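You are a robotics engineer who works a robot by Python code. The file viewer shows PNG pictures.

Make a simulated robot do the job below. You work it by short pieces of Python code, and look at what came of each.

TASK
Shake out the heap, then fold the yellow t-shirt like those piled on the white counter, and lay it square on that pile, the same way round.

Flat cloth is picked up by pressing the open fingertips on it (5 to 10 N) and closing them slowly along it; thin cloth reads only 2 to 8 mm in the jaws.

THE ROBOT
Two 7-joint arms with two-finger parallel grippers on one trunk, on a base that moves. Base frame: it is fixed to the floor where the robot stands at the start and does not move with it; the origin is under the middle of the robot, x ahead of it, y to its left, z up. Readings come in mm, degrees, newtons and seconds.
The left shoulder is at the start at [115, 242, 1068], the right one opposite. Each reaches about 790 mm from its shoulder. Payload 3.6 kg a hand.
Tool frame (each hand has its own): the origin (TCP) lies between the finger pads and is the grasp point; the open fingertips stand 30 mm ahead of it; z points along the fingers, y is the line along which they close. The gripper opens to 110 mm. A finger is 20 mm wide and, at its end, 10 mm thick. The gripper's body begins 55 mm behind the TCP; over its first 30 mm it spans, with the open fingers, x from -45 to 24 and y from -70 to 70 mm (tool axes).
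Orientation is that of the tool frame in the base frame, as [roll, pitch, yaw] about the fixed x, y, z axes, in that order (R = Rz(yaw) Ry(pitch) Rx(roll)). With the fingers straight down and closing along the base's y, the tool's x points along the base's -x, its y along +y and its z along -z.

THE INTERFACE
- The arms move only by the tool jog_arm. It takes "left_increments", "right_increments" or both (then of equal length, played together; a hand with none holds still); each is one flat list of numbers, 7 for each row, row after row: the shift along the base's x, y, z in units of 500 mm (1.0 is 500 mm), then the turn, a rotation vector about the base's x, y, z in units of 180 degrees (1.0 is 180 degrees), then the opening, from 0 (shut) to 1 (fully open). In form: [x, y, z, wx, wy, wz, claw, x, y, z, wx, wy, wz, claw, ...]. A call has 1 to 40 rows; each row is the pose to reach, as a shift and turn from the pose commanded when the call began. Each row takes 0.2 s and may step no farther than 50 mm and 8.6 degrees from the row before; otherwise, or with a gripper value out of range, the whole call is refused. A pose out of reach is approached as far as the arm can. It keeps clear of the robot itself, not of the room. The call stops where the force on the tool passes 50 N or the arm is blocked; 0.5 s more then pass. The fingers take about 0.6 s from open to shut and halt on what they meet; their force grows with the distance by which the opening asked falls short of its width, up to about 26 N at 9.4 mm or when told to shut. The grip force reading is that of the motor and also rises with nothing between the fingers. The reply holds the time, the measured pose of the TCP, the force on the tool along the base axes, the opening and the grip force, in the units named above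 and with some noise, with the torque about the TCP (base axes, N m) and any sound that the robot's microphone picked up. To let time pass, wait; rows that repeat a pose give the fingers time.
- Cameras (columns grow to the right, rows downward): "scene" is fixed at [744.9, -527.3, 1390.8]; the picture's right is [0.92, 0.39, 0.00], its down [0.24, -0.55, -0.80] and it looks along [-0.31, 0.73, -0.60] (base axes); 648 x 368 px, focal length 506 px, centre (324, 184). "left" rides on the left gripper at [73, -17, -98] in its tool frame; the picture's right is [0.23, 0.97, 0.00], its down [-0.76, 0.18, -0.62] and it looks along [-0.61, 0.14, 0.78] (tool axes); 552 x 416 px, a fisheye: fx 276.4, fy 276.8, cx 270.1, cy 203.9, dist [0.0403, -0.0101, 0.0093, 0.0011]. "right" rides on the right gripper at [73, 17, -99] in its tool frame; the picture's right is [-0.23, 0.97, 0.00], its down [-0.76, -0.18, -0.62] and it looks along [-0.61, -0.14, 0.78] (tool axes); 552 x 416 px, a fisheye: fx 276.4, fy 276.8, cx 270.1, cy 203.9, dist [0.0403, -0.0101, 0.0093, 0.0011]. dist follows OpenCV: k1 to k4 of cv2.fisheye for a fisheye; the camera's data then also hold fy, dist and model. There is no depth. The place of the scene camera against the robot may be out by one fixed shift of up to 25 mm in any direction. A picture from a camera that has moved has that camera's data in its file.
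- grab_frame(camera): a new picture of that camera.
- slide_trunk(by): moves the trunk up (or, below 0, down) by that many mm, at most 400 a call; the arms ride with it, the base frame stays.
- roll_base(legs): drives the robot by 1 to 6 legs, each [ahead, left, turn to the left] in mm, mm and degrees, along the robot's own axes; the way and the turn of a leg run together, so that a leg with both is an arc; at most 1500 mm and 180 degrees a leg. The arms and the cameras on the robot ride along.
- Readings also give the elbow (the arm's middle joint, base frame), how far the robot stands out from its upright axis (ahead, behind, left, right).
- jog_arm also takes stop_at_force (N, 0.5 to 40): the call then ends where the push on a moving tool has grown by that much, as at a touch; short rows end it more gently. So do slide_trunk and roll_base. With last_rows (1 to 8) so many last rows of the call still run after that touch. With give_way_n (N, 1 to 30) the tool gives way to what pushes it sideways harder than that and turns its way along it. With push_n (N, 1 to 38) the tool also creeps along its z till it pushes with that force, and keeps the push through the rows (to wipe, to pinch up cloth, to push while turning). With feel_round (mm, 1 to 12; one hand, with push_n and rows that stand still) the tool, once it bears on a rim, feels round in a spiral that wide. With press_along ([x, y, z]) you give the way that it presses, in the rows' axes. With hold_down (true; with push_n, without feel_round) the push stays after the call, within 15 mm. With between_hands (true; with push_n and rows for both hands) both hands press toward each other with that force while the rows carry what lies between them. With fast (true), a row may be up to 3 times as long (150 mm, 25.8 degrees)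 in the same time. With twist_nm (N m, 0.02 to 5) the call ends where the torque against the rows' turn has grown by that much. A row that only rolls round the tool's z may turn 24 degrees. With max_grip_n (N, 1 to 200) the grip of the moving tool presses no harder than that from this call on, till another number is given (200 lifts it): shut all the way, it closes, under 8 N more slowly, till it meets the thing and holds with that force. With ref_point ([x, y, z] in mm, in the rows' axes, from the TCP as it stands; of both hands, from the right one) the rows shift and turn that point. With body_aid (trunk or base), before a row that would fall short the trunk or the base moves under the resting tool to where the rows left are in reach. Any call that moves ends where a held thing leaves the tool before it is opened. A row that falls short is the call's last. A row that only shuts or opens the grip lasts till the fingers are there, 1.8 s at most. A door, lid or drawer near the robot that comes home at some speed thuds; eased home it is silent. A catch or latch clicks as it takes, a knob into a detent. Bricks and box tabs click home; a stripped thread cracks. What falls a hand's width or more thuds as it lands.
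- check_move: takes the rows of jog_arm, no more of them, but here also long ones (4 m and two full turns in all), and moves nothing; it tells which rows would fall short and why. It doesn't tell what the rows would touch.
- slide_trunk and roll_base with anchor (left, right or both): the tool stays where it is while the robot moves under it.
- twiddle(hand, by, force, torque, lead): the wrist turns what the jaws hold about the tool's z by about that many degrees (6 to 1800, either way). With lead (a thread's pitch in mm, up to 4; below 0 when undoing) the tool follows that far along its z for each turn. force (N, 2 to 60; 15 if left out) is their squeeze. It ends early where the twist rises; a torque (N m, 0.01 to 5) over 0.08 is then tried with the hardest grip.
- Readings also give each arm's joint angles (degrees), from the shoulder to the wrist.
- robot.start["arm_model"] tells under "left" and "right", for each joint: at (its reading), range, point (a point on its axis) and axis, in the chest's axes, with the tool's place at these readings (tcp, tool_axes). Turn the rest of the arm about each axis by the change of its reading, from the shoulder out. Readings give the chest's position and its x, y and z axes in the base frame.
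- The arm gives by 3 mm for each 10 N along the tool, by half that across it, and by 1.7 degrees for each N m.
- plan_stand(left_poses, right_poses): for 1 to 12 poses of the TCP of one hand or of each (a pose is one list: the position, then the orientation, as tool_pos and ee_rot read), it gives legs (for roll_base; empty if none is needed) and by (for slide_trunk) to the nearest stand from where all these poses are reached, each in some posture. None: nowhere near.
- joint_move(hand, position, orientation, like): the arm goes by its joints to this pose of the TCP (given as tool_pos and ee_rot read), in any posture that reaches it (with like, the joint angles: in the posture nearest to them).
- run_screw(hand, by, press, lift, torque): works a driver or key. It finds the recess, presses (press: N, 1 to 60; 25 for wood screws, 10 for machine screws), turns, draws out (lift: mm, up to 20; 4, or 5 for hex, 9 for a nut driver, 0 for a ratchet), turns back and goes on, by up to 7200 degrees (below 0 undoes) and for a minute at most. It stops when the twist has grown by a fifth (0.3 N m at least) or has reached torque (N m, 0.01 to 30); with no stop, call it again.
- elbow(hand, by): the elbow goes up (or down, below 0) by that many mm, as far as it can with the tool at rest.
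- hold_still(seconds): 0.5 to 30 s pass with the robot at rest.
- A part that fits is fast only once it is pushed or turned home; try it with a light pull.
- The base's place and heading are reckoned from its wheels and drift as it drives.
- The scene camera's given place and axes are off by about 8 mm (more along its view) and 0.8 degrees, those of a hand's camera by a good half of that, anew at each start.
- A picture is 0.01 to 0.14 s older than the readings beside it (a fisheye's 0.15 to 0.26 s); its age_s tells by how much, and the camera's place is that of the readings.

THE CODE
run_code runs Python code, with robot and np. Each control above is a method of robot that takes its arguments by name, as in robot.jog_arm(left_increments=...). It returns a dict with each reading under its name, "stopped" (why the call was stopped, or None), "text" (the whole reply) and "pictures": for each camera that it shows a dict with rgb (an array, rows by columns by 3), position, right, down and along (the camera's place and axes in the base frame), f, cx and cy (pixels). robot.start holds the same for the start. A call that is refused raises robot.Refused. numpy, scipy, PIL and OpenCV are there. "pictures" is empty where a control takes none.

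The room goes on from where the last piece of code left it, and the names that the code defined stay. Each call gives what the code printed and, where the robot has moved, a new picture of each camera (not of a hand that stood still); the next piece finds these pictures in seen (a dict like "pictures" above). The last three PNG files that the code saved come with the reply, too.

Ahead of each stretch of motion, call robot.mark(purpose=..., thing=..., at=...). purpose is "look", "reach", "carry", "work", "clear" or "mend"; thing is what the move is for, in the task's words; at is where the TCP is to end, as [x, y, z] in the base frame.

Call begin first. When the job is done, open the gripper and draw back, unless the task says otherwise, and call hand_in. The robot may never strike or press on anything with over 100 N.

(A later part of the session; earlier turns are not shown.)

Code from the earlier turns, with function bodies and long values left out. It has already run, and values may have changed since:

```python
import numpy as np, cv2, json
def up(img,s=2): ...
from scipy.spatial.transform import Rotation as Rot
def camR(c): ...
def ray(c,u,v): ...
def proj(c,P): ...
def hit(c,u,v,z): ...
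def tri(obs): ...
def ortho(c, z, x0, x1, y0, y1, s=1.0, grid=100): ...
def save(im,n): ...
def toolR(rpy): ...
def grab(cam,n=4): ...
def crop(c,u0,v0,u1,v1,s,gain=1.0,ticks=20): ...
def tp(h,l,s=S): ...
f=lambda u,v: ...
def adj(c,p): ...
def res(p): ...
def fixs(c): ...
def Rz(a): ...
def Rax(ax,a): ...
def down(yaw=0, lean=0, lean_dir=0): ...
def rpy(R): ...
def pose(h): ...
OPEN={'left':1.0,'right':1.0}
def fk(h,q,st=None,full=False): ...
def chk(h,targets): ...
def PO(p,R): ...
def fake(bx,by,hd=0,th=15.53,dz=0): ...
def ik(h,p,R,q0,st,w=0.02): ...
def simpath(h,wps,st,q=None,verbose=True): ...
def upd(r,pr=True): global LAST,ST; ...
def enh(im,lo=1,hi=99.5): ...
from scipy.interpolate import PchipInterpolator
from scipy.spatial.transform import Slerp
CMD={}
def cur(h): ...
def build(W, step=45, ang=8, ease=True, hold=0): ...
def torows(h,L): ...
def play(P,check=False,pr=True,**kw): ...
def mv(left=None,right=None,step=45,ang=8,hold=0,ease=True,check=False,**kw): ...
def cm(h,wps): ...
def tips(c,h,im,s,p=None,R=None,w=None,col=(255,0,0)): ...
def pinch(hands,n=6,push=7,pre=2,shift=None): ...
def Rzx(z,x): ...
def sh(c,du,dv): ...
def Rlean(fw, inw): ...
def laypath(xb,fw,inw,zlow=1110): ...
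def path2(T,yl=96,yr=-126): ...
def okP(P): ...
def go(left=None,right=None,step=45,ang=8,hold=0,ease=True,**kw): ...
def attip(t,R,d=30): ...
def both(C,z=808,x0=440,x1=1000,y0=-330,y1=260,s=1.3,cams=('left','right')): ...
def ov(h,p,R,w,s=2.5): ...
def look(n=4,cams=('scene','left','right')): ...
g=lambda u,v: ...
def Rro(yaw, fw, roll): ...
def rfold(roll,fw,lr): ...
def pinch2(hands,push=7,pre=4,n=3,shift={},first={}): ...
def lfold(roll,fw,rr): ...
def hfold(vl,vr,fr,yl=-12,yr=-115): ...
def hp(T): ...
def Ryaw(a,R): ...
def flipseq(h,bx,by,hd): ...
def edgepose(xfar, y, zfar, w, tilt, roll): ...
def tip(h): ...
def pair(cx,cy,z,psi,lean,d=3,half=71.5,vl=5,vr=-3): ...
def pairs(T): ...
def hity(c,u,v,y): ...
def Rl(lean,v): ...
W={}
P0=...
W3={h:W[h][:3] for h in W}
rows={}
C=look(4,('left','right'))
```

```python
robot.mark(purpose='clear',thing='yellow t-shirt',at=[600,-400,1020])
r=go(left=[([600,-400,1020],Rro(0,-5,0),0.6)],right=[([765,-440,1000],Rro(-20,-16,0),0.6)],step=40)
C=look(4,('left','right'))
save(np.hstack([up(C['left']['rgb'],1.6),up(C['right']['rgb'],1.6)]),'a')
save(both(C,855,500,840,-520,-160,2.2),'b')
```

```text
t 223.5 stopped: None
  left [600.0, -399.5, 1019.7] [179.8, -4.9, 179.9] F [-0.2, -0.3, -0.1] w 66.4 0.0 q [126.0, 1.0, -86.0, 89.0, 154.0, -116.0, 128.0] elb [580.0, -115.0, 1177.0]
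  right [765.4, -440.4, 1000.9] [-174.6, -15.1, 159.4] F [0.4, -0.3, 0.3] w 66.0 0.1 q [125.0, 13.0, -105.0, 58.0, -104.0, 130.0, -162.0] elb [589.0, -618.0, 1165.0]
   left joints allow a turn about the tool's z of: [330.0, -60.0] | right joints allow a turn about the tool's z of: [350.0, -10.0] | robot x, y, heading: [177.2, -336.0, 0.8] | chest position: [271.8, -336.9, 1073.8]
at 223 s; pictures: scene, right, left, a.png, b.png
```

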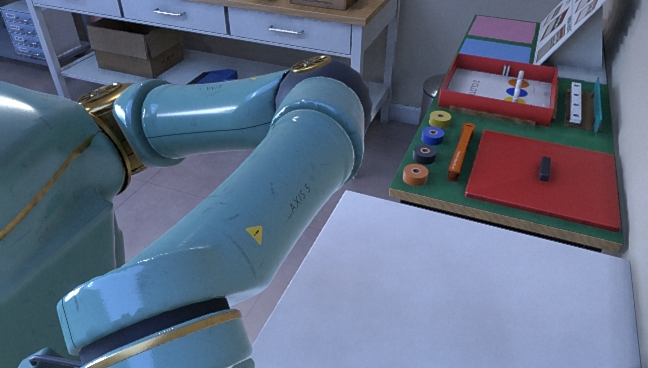

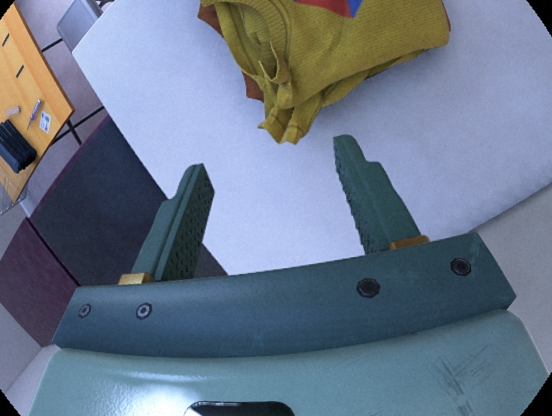

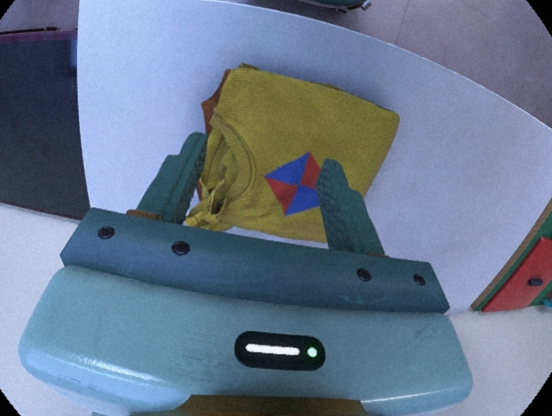

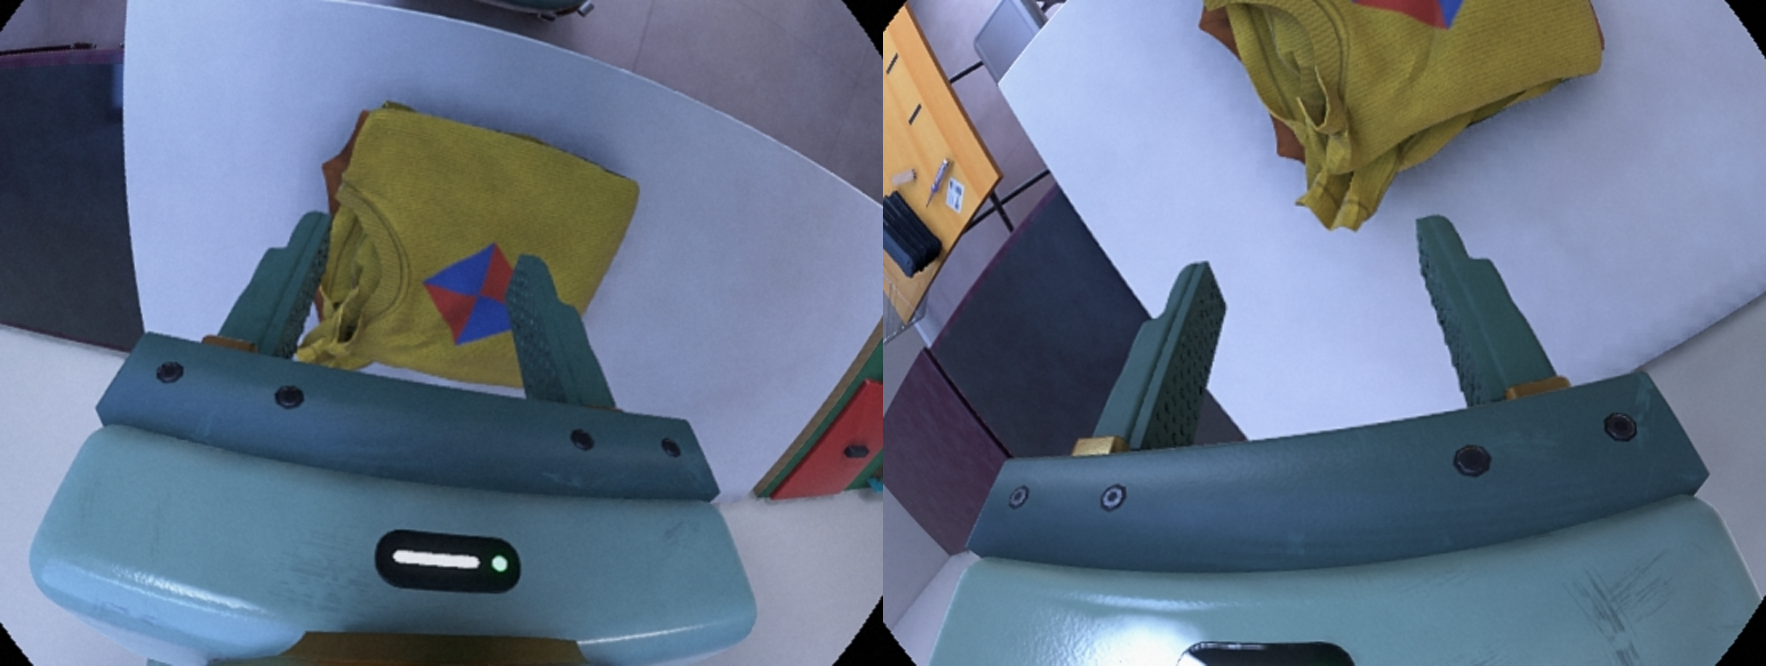

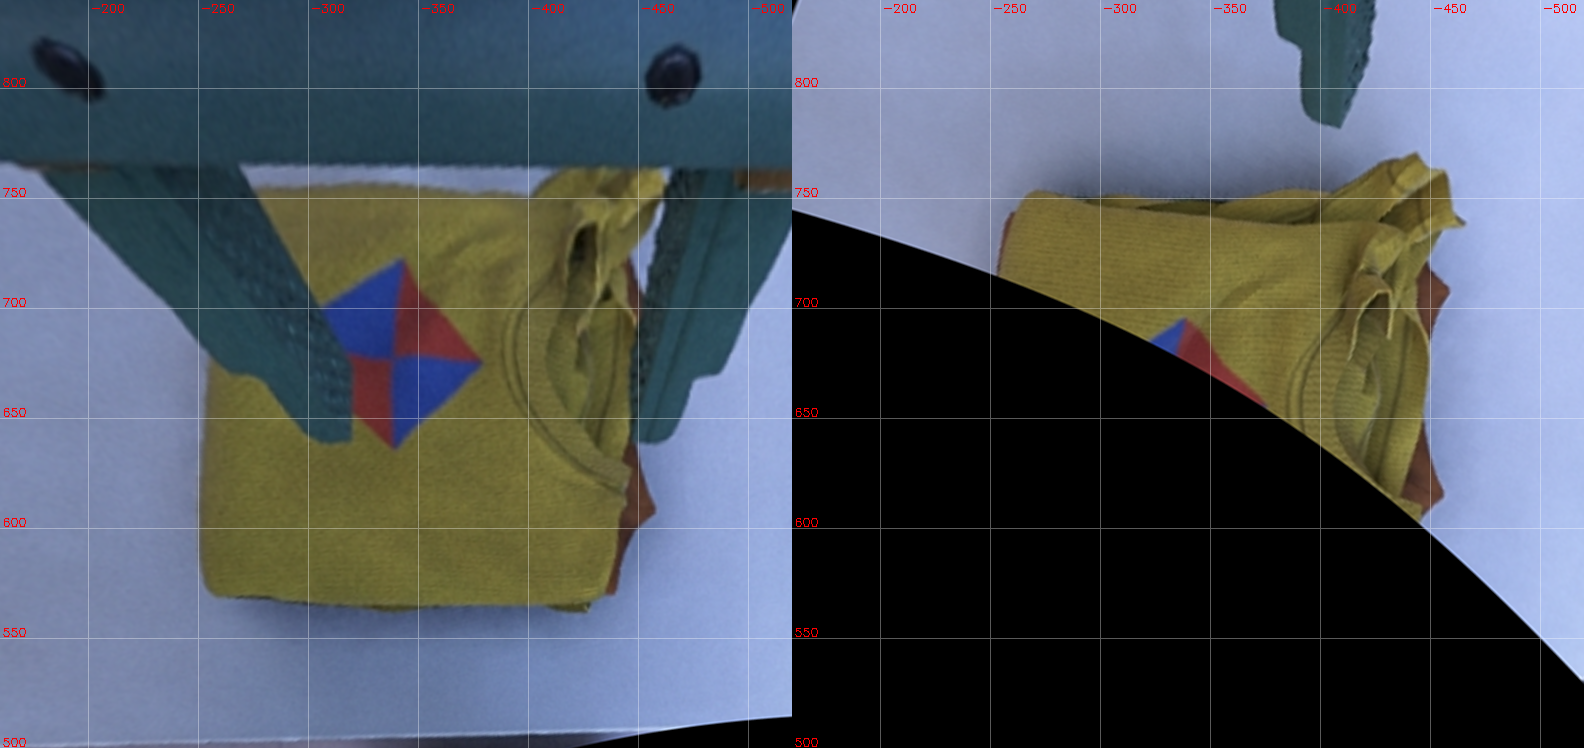

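```python
CA=look(8,('left','right'))
for k in CA: print(k,np.round(CA[k]['position']))
save(enh(up(CA['right']['rgb'][0:160,180:470],5)),'a')
save(enh(up(CA['left']['rgb'][50:260,170:420],5)),'b')
```

```text
left [ 535. -416. 1124.]
right [ 732. -400. 1114.]
at 223 s; pictures: a.png, b.png
```

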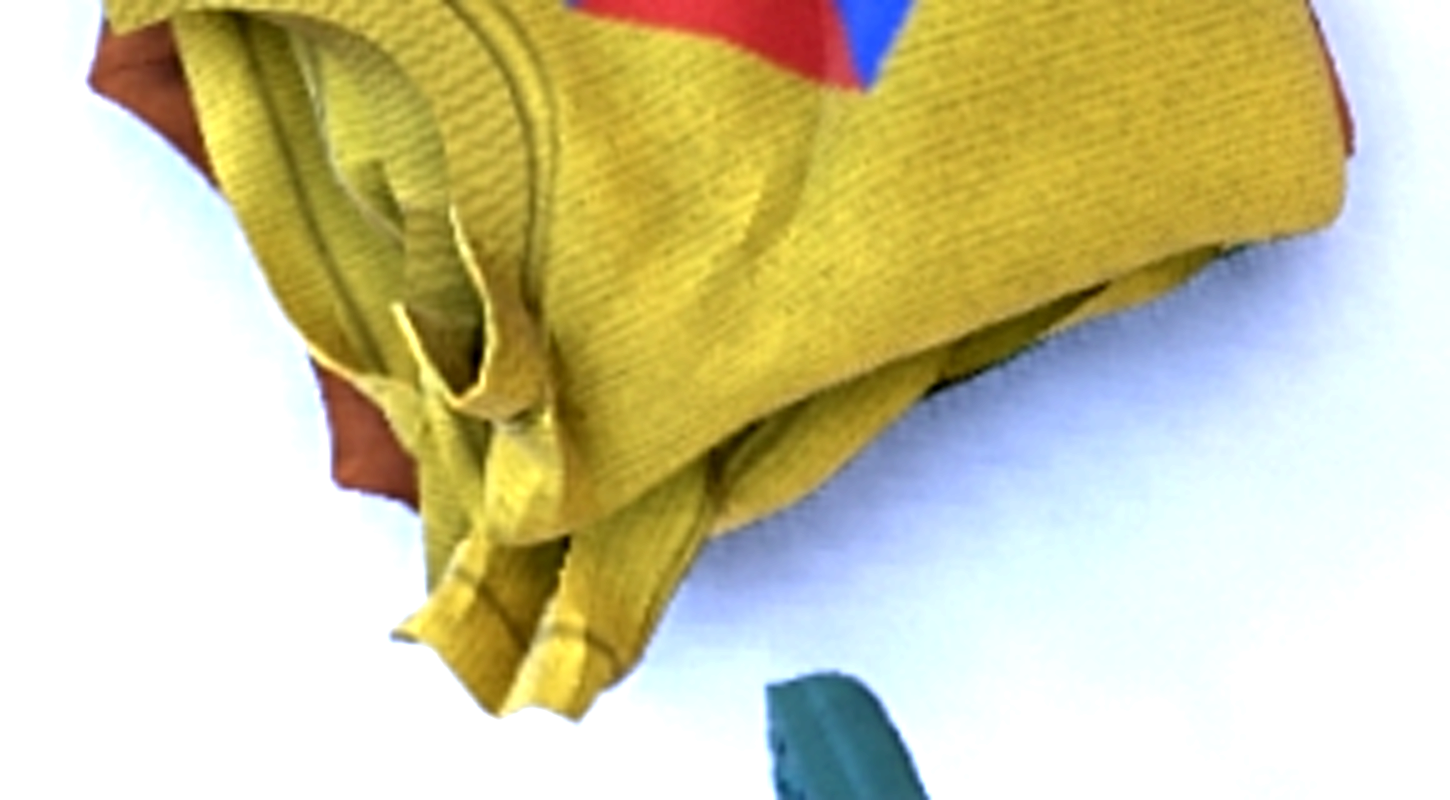

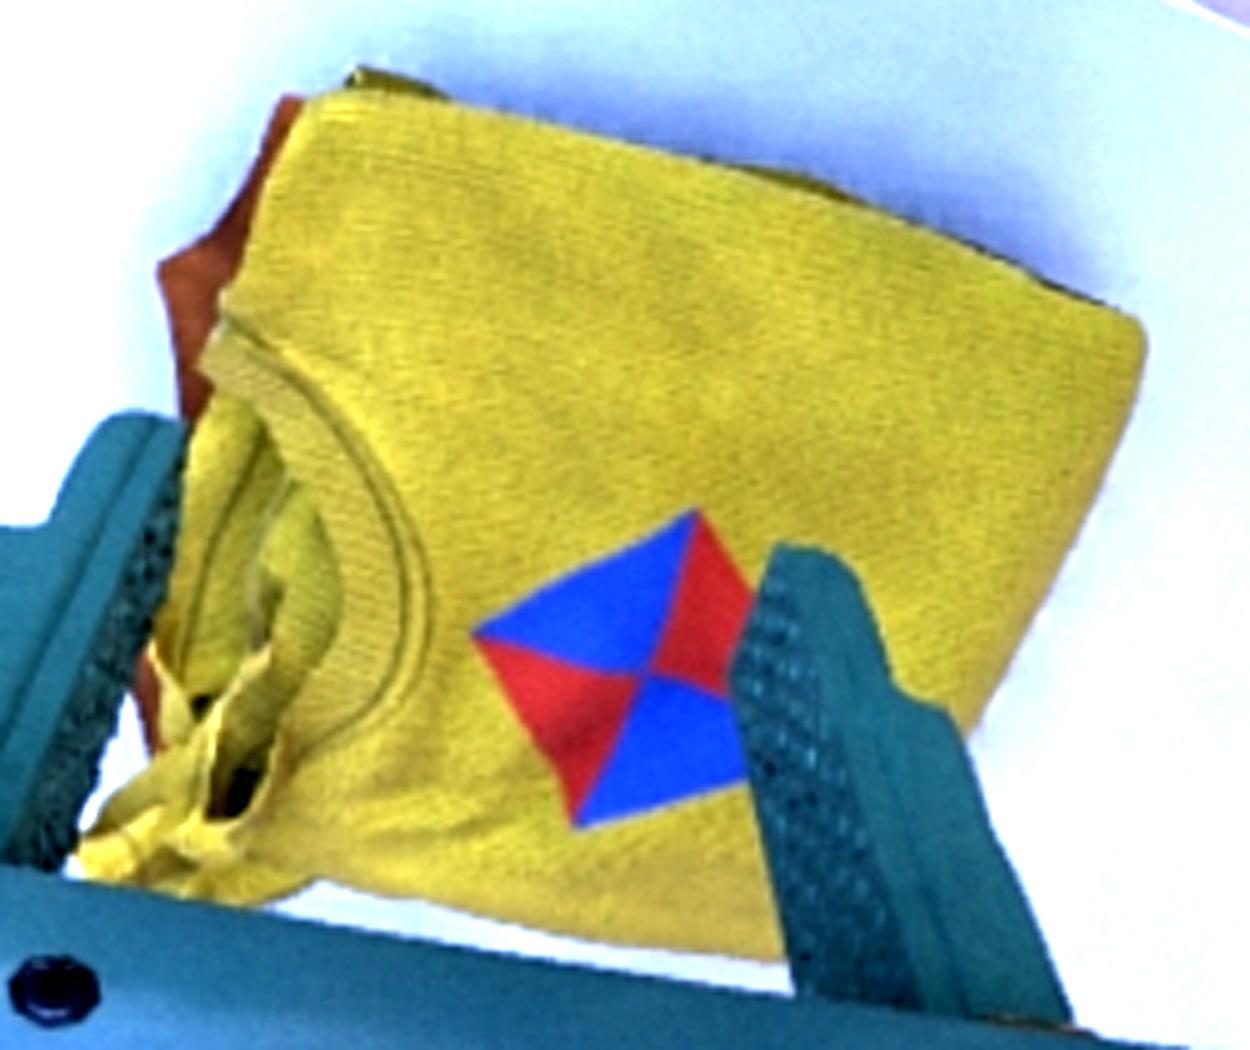

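```python
L=lambda u,v:(CA['left'],170+u/5-.5,50+v/5-.5)
Rr=lambda u,v:(CA['right'],180+u/5-.5,v/5-.5)
for n,a,b in [('kite tip',(577,828),(866,92)),('kite top',(472,634),(572,0)),('orange near tip',(158,265),(90,82)),('near HPS',(200,368),(108,28)),('far collar curl',(205,835),(460,403)),('curl front start',(287,735),(452,205)),('back collar pt',(268,648),(397,308)),('hem corner',(75,850),(392,636)),('collar front',(430,600),(557,150))]:
    print(n,tri([L(*a),Rr(*b)]))
```

```text
kite tip (array([ 700.3, -348.6,  886.8]), [2.4, 2.4])
kite top (array([ 662.7, -379.5,  879.9]), [2.9, 2.9])
orange near tip (array([ 610.1, -458.4,  844.6]), [0.8, 0.8])
near HPS (array([ 619.1, -443.1,  878.3]), [0.6, 0.6])
far collar curl (array([ 711.9, -427.3,  895.1]), [1.1, 1.1])
curl front start (array([ 684.7, -413. ,  893.9]), [2.2, 2.2])
back collar pt (array([ 687.1, -426.6,  858.7]), [4.1, 4.1])
hem corner (array([ 737.8, -459.3,  876. ]), [0.6, 0.6])
collar front (array([ 675.2, -389.8,  843.4]), [1.2, 1.2])
at 223 s; pictures: none, as the robot has not moved
```

```python
Rs=Rl(15,-3)
robot.mark(purpose='reach',thing='yellow t-shirt',at=list(attip([716,-382,900],Rs).round()))
r=go(left=[([565,-345,1035],Rro(0,5,0),1.0)],right=[(attip([716,-382,900],Rs),Rs,0.0)],step=35)
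C=look(6,('left','right'))
save(np.hstack([up(C['left']['rgb'],1.6),up(C['right']['rgb'],1.6)]),'a')
save(both(C,875,520,820,-500,-200,2.6),'b')
```

```text
t 225.0 stopped: None
  left [564.9, -344.9, 1035.0] [-180.0, 5.0, -180.0] F [0.0, 0.1, 0.1] w 110.0 0.0 q [130.0, 12.0, -84.0, 110.0, 149.0, -113.0, 136.0] elb [567.0, -57.0, 1203.0]
  right [717.4, -389.6, 929.2] [165.0, -3.1, 180.0] F [-0.1, -0.3, 0.2] w 0.0 20.6 q [109.0, 27.0, -87.0, 93.0, -108.0, 98.0, -143.0] elb [586.0, -691.0, 1089.0]
   left joints allow a turn about the tool's z of: [340.0, -70.0] | right joints allow a turn about the tool's z of: [340.0, -30.0] | robot x, y, heading: [177.3, -335.9, 0.8] | chest position: [271.7, -336.7, 1073.8]
at 225 s; pictures: scene, right, left, a.png, b.png
```

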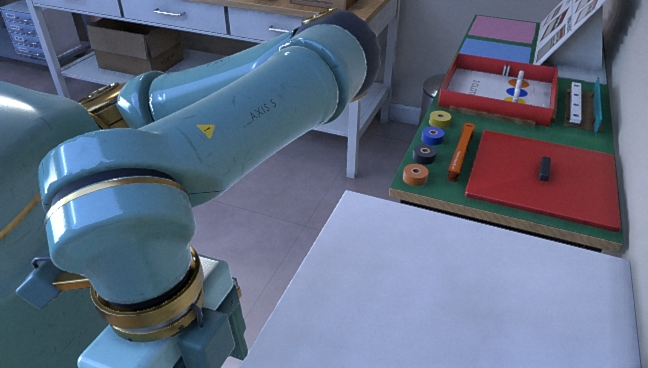

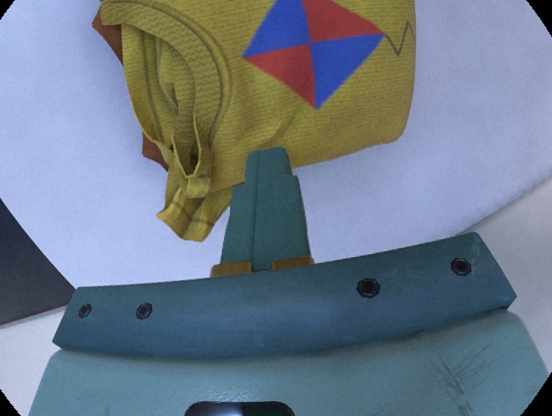

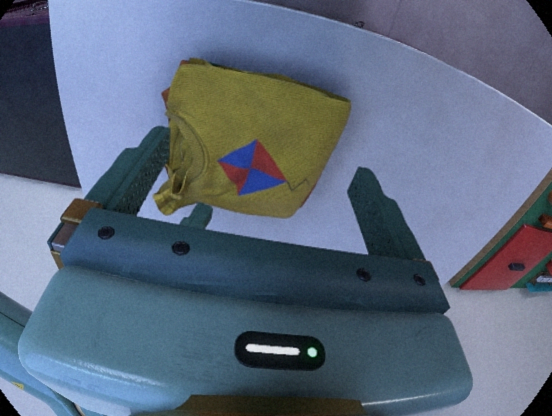

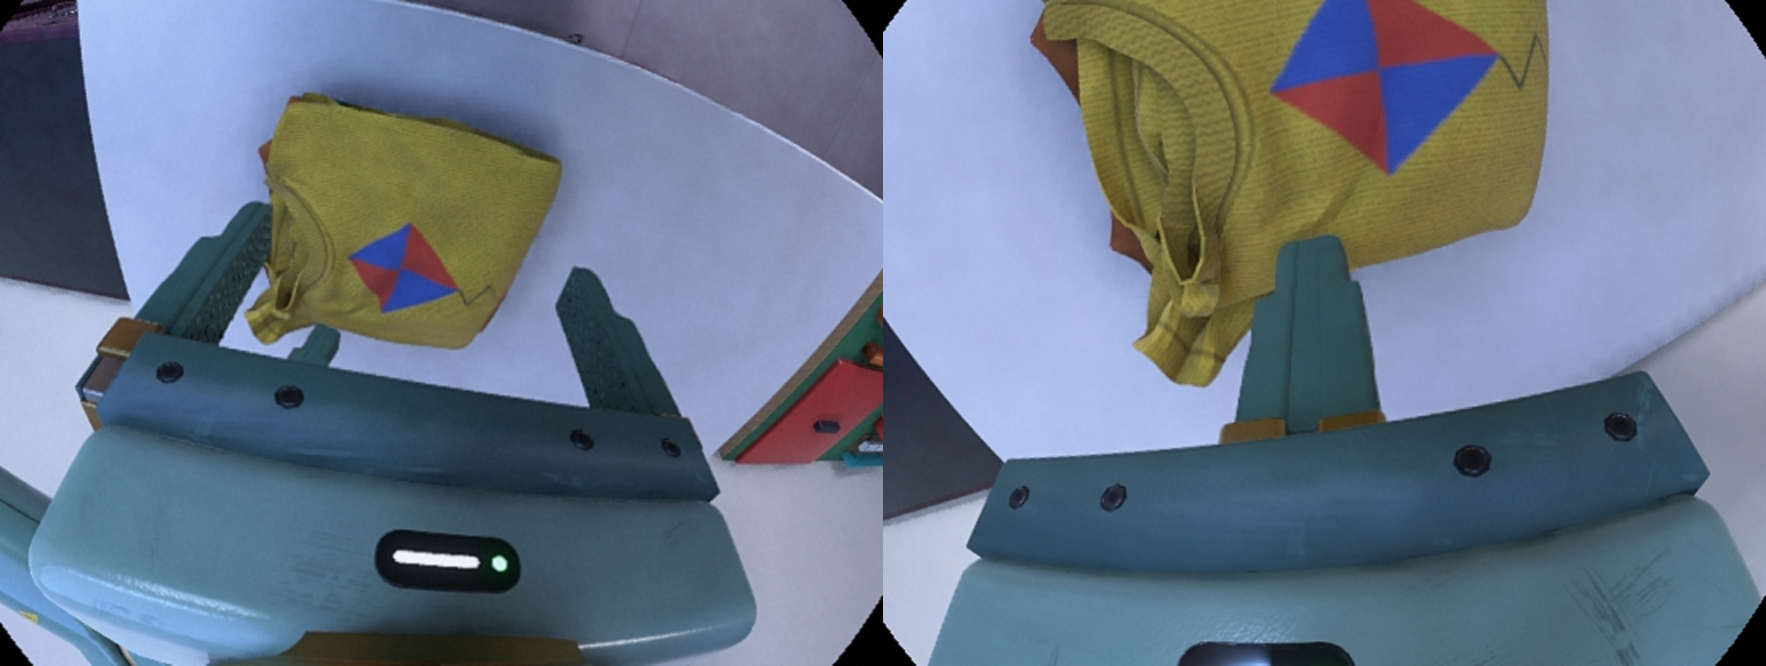

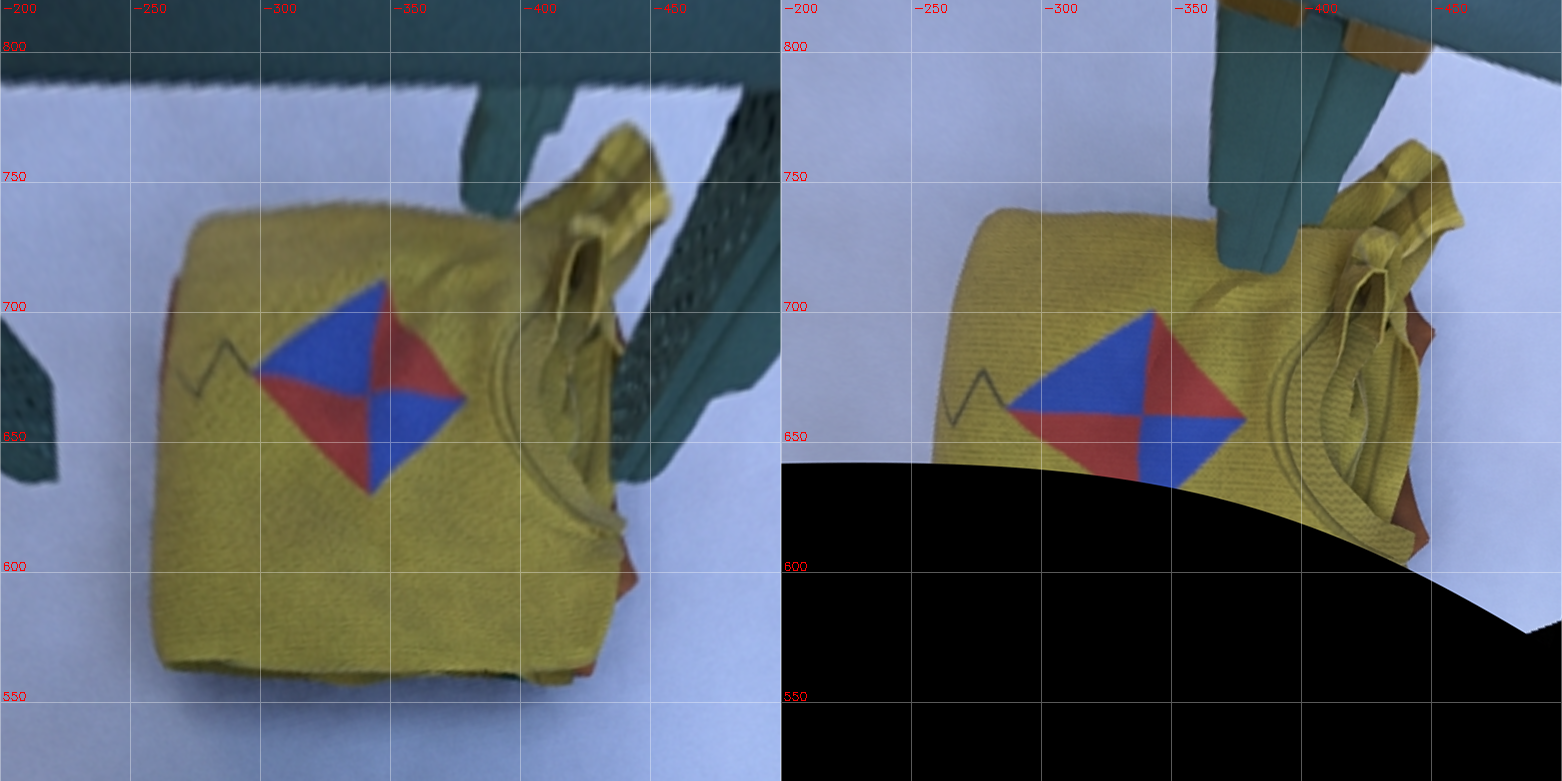

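```python
CB=look(10,('left','right'))
save(crop(CB['right'],100,60,260,260,6,1.5),'a')
save(crop(CB['left'],135,140,235,230,9,1.8),'b')
save(crop(CA['right'],220,20,350,160,8,1.4),'c')
```

```text
at 225 s; pictures: a.png, b.png, c.png
```

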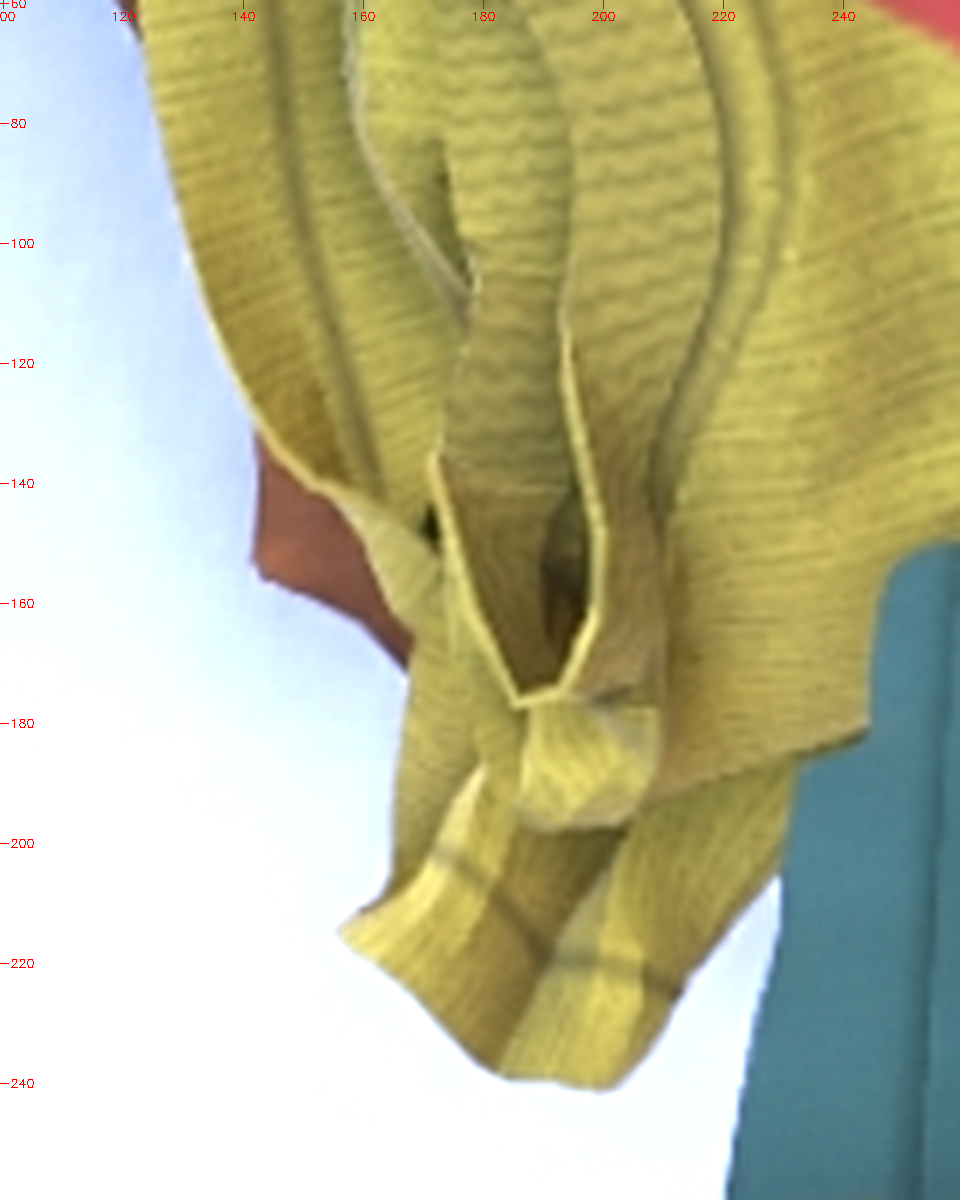

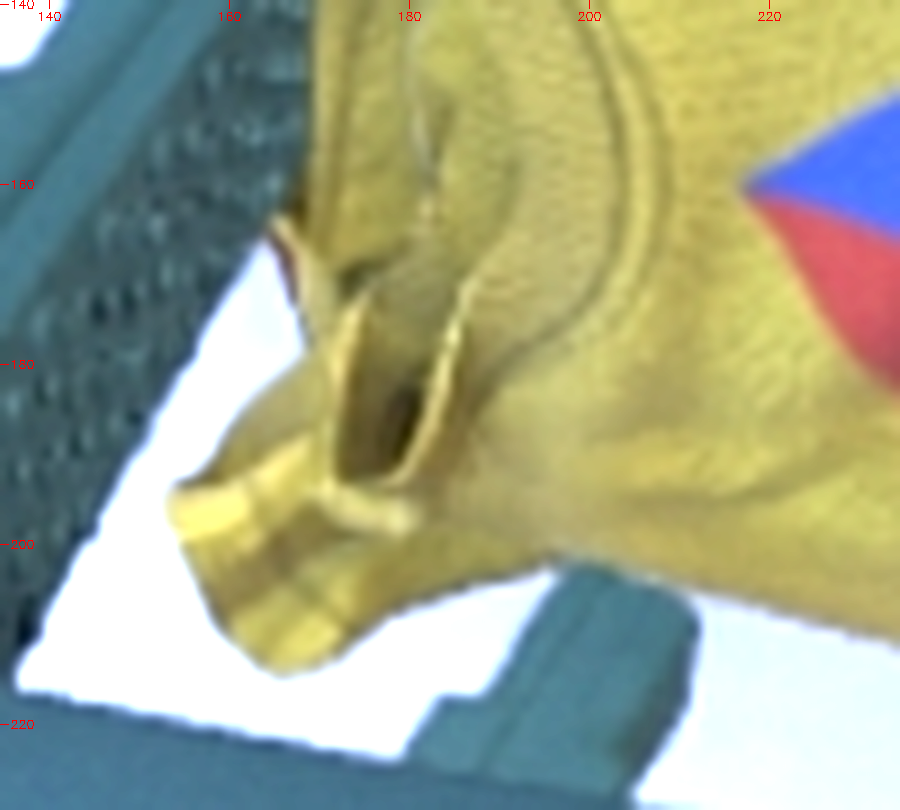

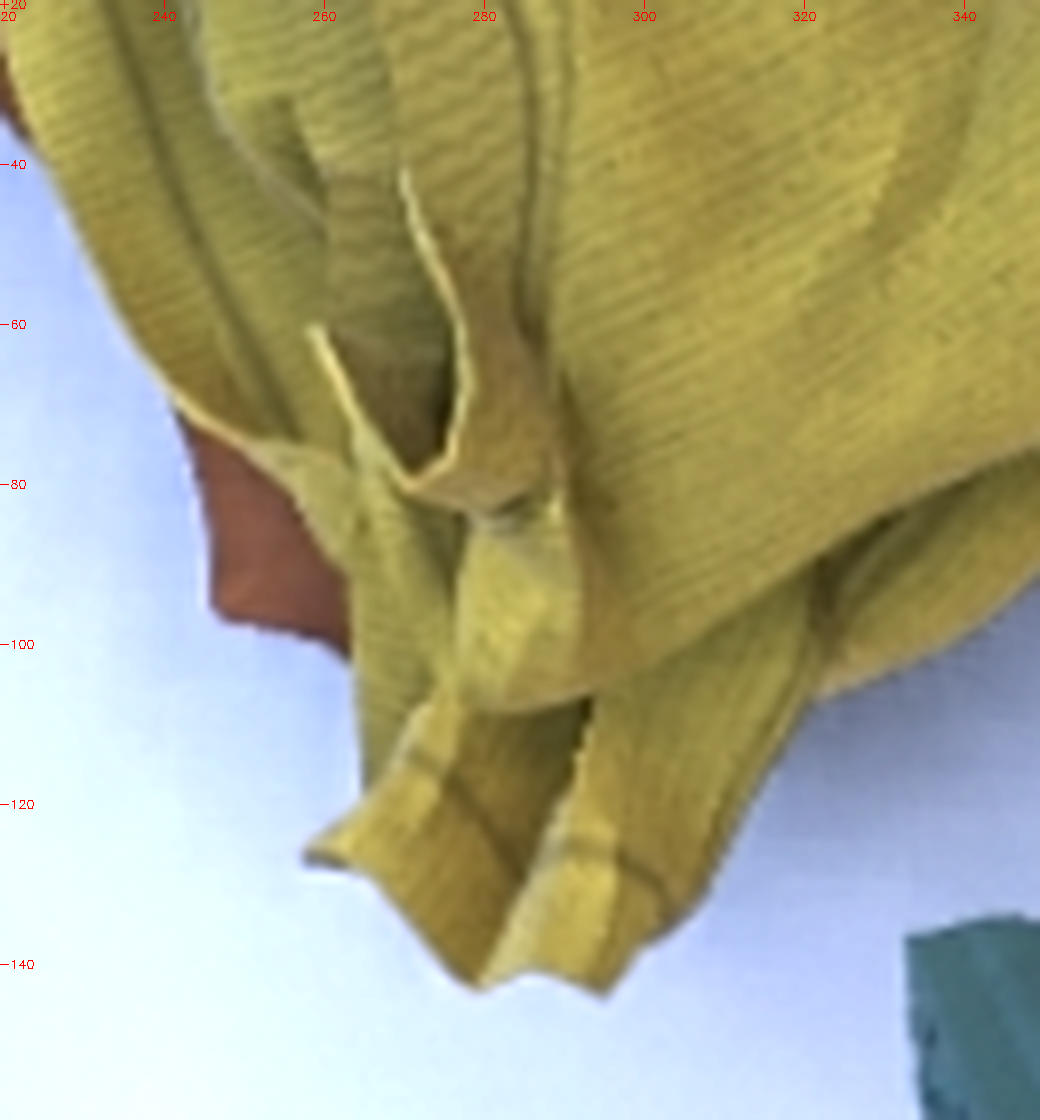

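```python
A=lambda u,v:(CA['right'],220+u/8-.5,20+v/8-.5)
B=lambda u,v:(CB['right'],100+u/6-.5,60+v/6-.5)
for n,a,b in [('curl top',(410,485),(517,702)),('curl back pt',(313,327),(433,455)),('orange far tip',(213,608),(255,570)),('hem corner',(305,857),(338,935)),('hem valley',(480,990),(505,1075)),('hem ridge2',(605,995),(615,1088)),('stitch ridge1',(415,757),(440,850)),('stitch valley',(525,872),(545,948)),('stitch ridge2',(600,850),(630,962)),('stitch side',(670,905),(683,987)),('shoulder',(520,712),(570,830)),('seam',(490,520),(605,700))]:
    print(n,tri([A(*a),B(*b)]))
print('kite tip',tri([(CA['right'],180+866/5-.5,92/5-.5),(CB['right'],(1390-883)/1.6-.2,175/1.6-.2)]))
print('kite top',tri([(CA['right'],180+572/5-.5,0),(CB['right'],(1270-883)/1.6-.2,91/1.6-.2)]))
print('orange near',tri([(CA['right'],180+90/5-.5,82/5-.5),(CB['right'],(1031-883)/1.6-.2,40/1.6-.2)]))
print('near HPS',tri([(CA['right'],180+108/5-.5,28/5-.5),(CB['right'],(1046-883)/1.6-.2,38/1.6-.2)]))
```

```text
curl top (array([ 710.6, -428.7,  887.5]), [1.2, 1.2])
curl back pt (array([ 689. , -429.9,  871.9]), [0.9, 0.9])
orange far tip (array([ 704.7, -465.4,  829.3]), [1.0, 1.0])
hem corner (array([ 737.5, -463.4,  868.7]), [1.4, 1.4])
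hem valley (array([ 760.2, -452.8,  873.6]), [0.9, 0.9])
hem ridge2 (array([ 767.7, -441.3,  873.2]), [1.1, 1.1])
stitch ridge1 (array([ 734.3, -448.3,  864.1]), [2.2, 2.2])
stitch valley (array([ 752.3, -443.8,  862.4]), [1.2, 1.2])
stitch ridge2 (array([ 753.9, -433.8,  869.3]), [0.9, 0.9])
stitch side (array([ 763.9, -430.7,  863.1]), [0.6, 0.6])
shoulder (array([ 736.4, -434. ,  866.3]), [1.0, 1.0])
seam (array([ 717.5, -423.5,  878.3]), [0.0, 0.0])
kite tip (array([ 699.3, -344.7,  880.8]), [0.1, 0.1])
kite top (array([ 659. , -376.5,  866.7]), [1.0, 1.0])
orange near (array([ 602.6, -461.9,  829.4]), [1.1, 1.1])
near HPS (array([ 612.7, -445.5,  865.7]), [0.8, 0.8])
at 225 s; pictures: none, as the robot has not moved
```

```python
R1=Rl(20,-3); R2=Rl(26,-3); R3=Rl(45,0)
W1=[(attip([715,-392,874],Rs),Rs,0),(attip([716,-412,868],R1),R1,0),(attip([719,-442,863],R1),R1,0),(attip([722,-462,880],R2),R2,0)]
P1=build({'right':W1},step=11,ang=4)
print(len(P1['right']),okP(P1))
print(okP(build({'right':W1+[(np.array([745,-540,935.]),R3,1.0)]},30,8)))
```

```text
12 (True, 'every row is in reach')
(True, 'every row is in reach')
at 225 s; pictures: scene
```

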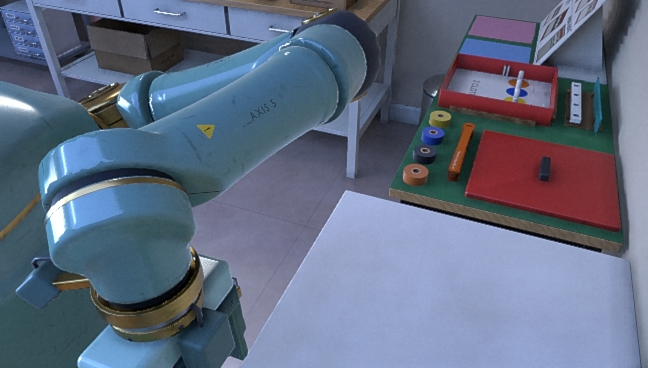

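```python
robot.mark(purpose='work',thing='yellow t-shirt',at=list(W1[-1][0].round()))
r=play(P1)
robot.mark(purpose='clear',thing='yellow t-shirt',at=[745,-540,935])
r=go(right=[(np.array([745,-540,935.]),R3,0.8)],step=30)
CC=look(8,('left','right'))
save(np.hstack([up(CC['left']['rgb'],1.6),up(CC['right']['rgb'],1.6)]),'a')
save(both(CC,865,520,820,-500,-200,2.6),'b')
```

```text
t 227.8 stopped: None
  left [565.3, -344.4, 1034.7] [-180.0, 5.0, 179.9] F [-0.1, 0.1, 0.1] w 110.0 0.0 q [130.0, 12.0, -84.0, 110.0, 149.0, -113.0, 136.0] elb [567.0, -56.0, 1203.0]
  right [723.7, -475.7, 907.6] [153.8, -3.0, -180.0] F [0.1, -0.5, -0.1] w 0.0 19.6 q [101.0, 45.0, -82.0, 98.0, -101.0, 90.0, -154.0] elb [538.0, -774.0, 1055.0]
   right joints allow a turn about the tool's z of: [350.0, -20.0] | robot x, y, heading: [177.3, -335.9, 0.8] | chest position: [271.6, -336.9, 1073.8]
t 229.2 stopped: None
  left [565.5, -344.3, 1034.5] [-180.0, 4.9, 179.9] F [0.0, -0.1, 0.2] w 110.0 0.0 q [130.0, 12.0, -84.0, 110.0, 149.0, -113.0, 136.0] elb [567.0, -56.0, 1202.0]
  right [744.8, -541.0, 935.5] [134.9, -0.2, 179.8] F [0.4, -0.9, 0.0] w 87.6 0.1 q [88.0, 54.0, -65.0, 92.0, -89.0, 89.0, -172.0] elb [495.0, -814.0, 1021.0]
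   right joints allow a turn about the tool's z of: [340.0, 0.0] | robot x, y, heading: [177.3, -335.9, 0.8] | chest position: [272.0, -336.7, 1073.6]
at 229 s; pictures: scene, right, a.png, b.png
```

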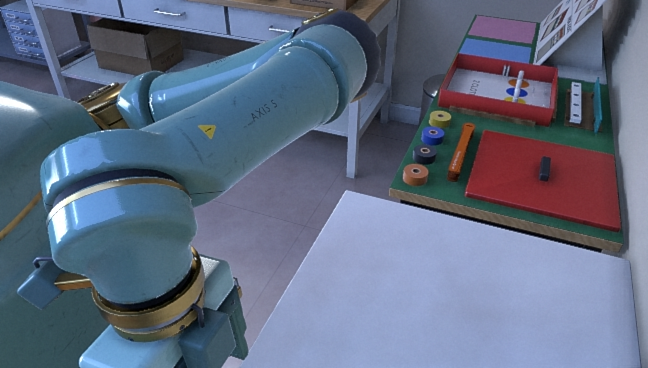

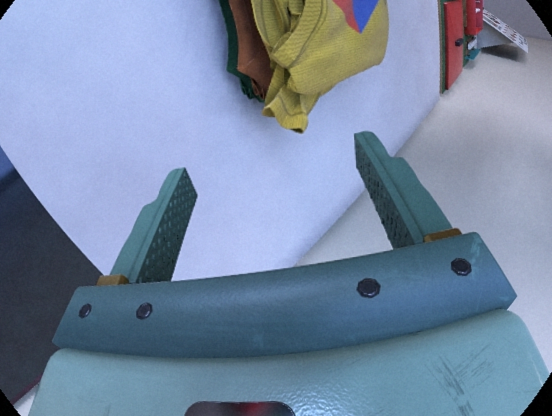

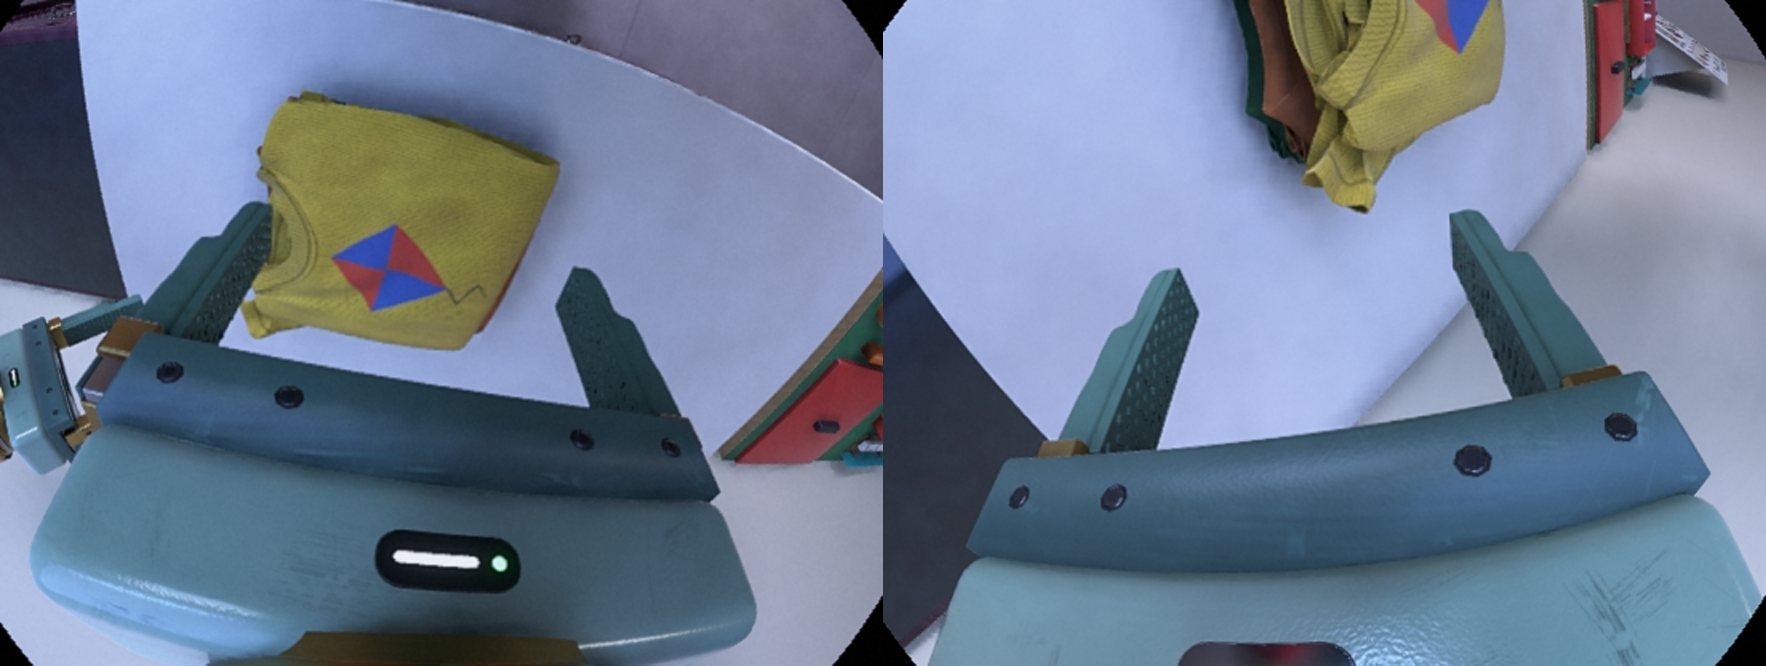

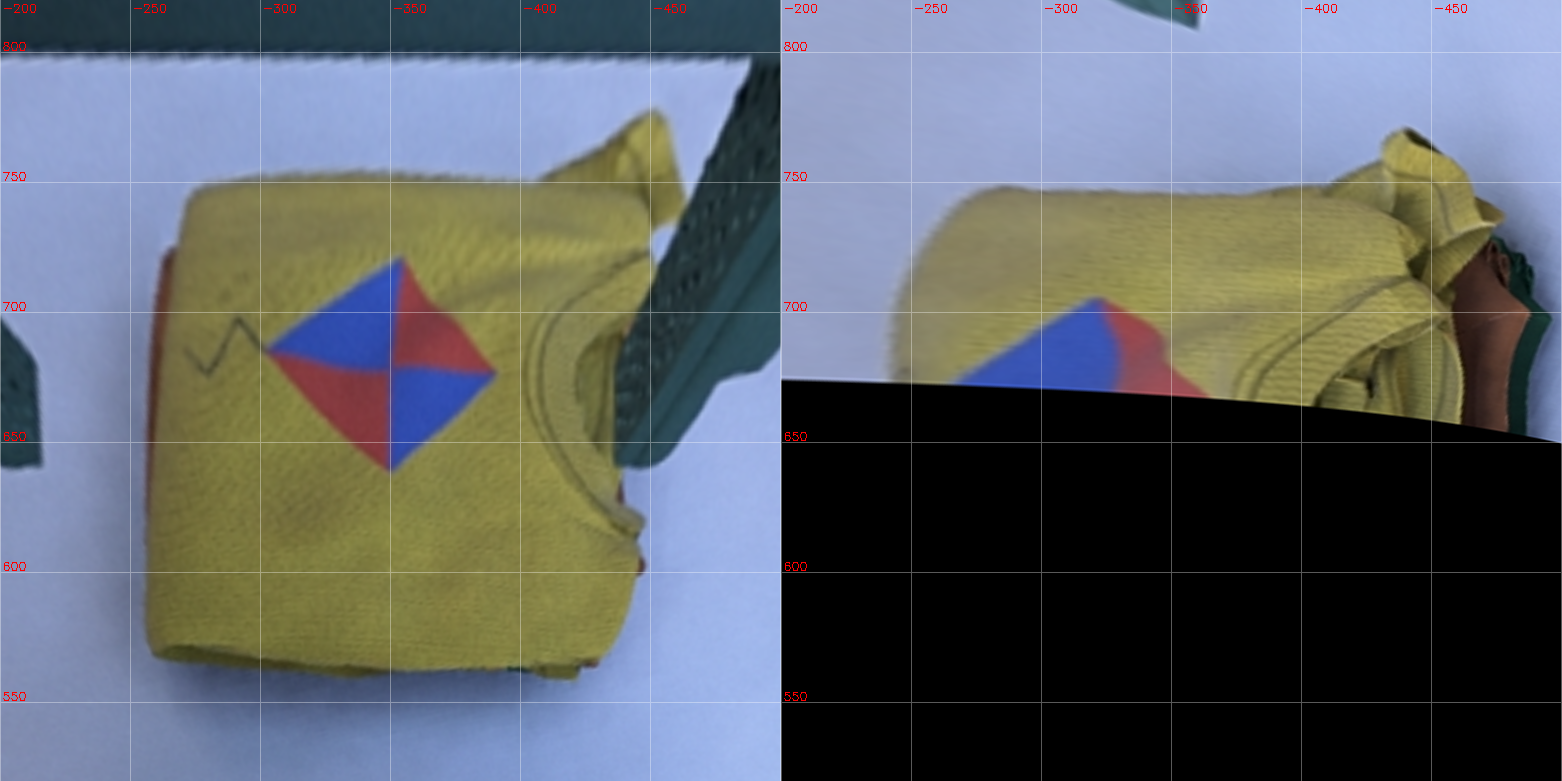

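```python
im=crop(CC['right'],210,0,370,150,7,1.5,0)
save(np.ascontiguousarray(np.rot90(im,1)),'a')
save(crop(CC['left'],135,140,235,230,9,1.8),'b')
print(np.round(CC['right']['position']))
```

```text
[ 672. -599. 1018.]
at 229 s; pictures: a.png, b.png
```

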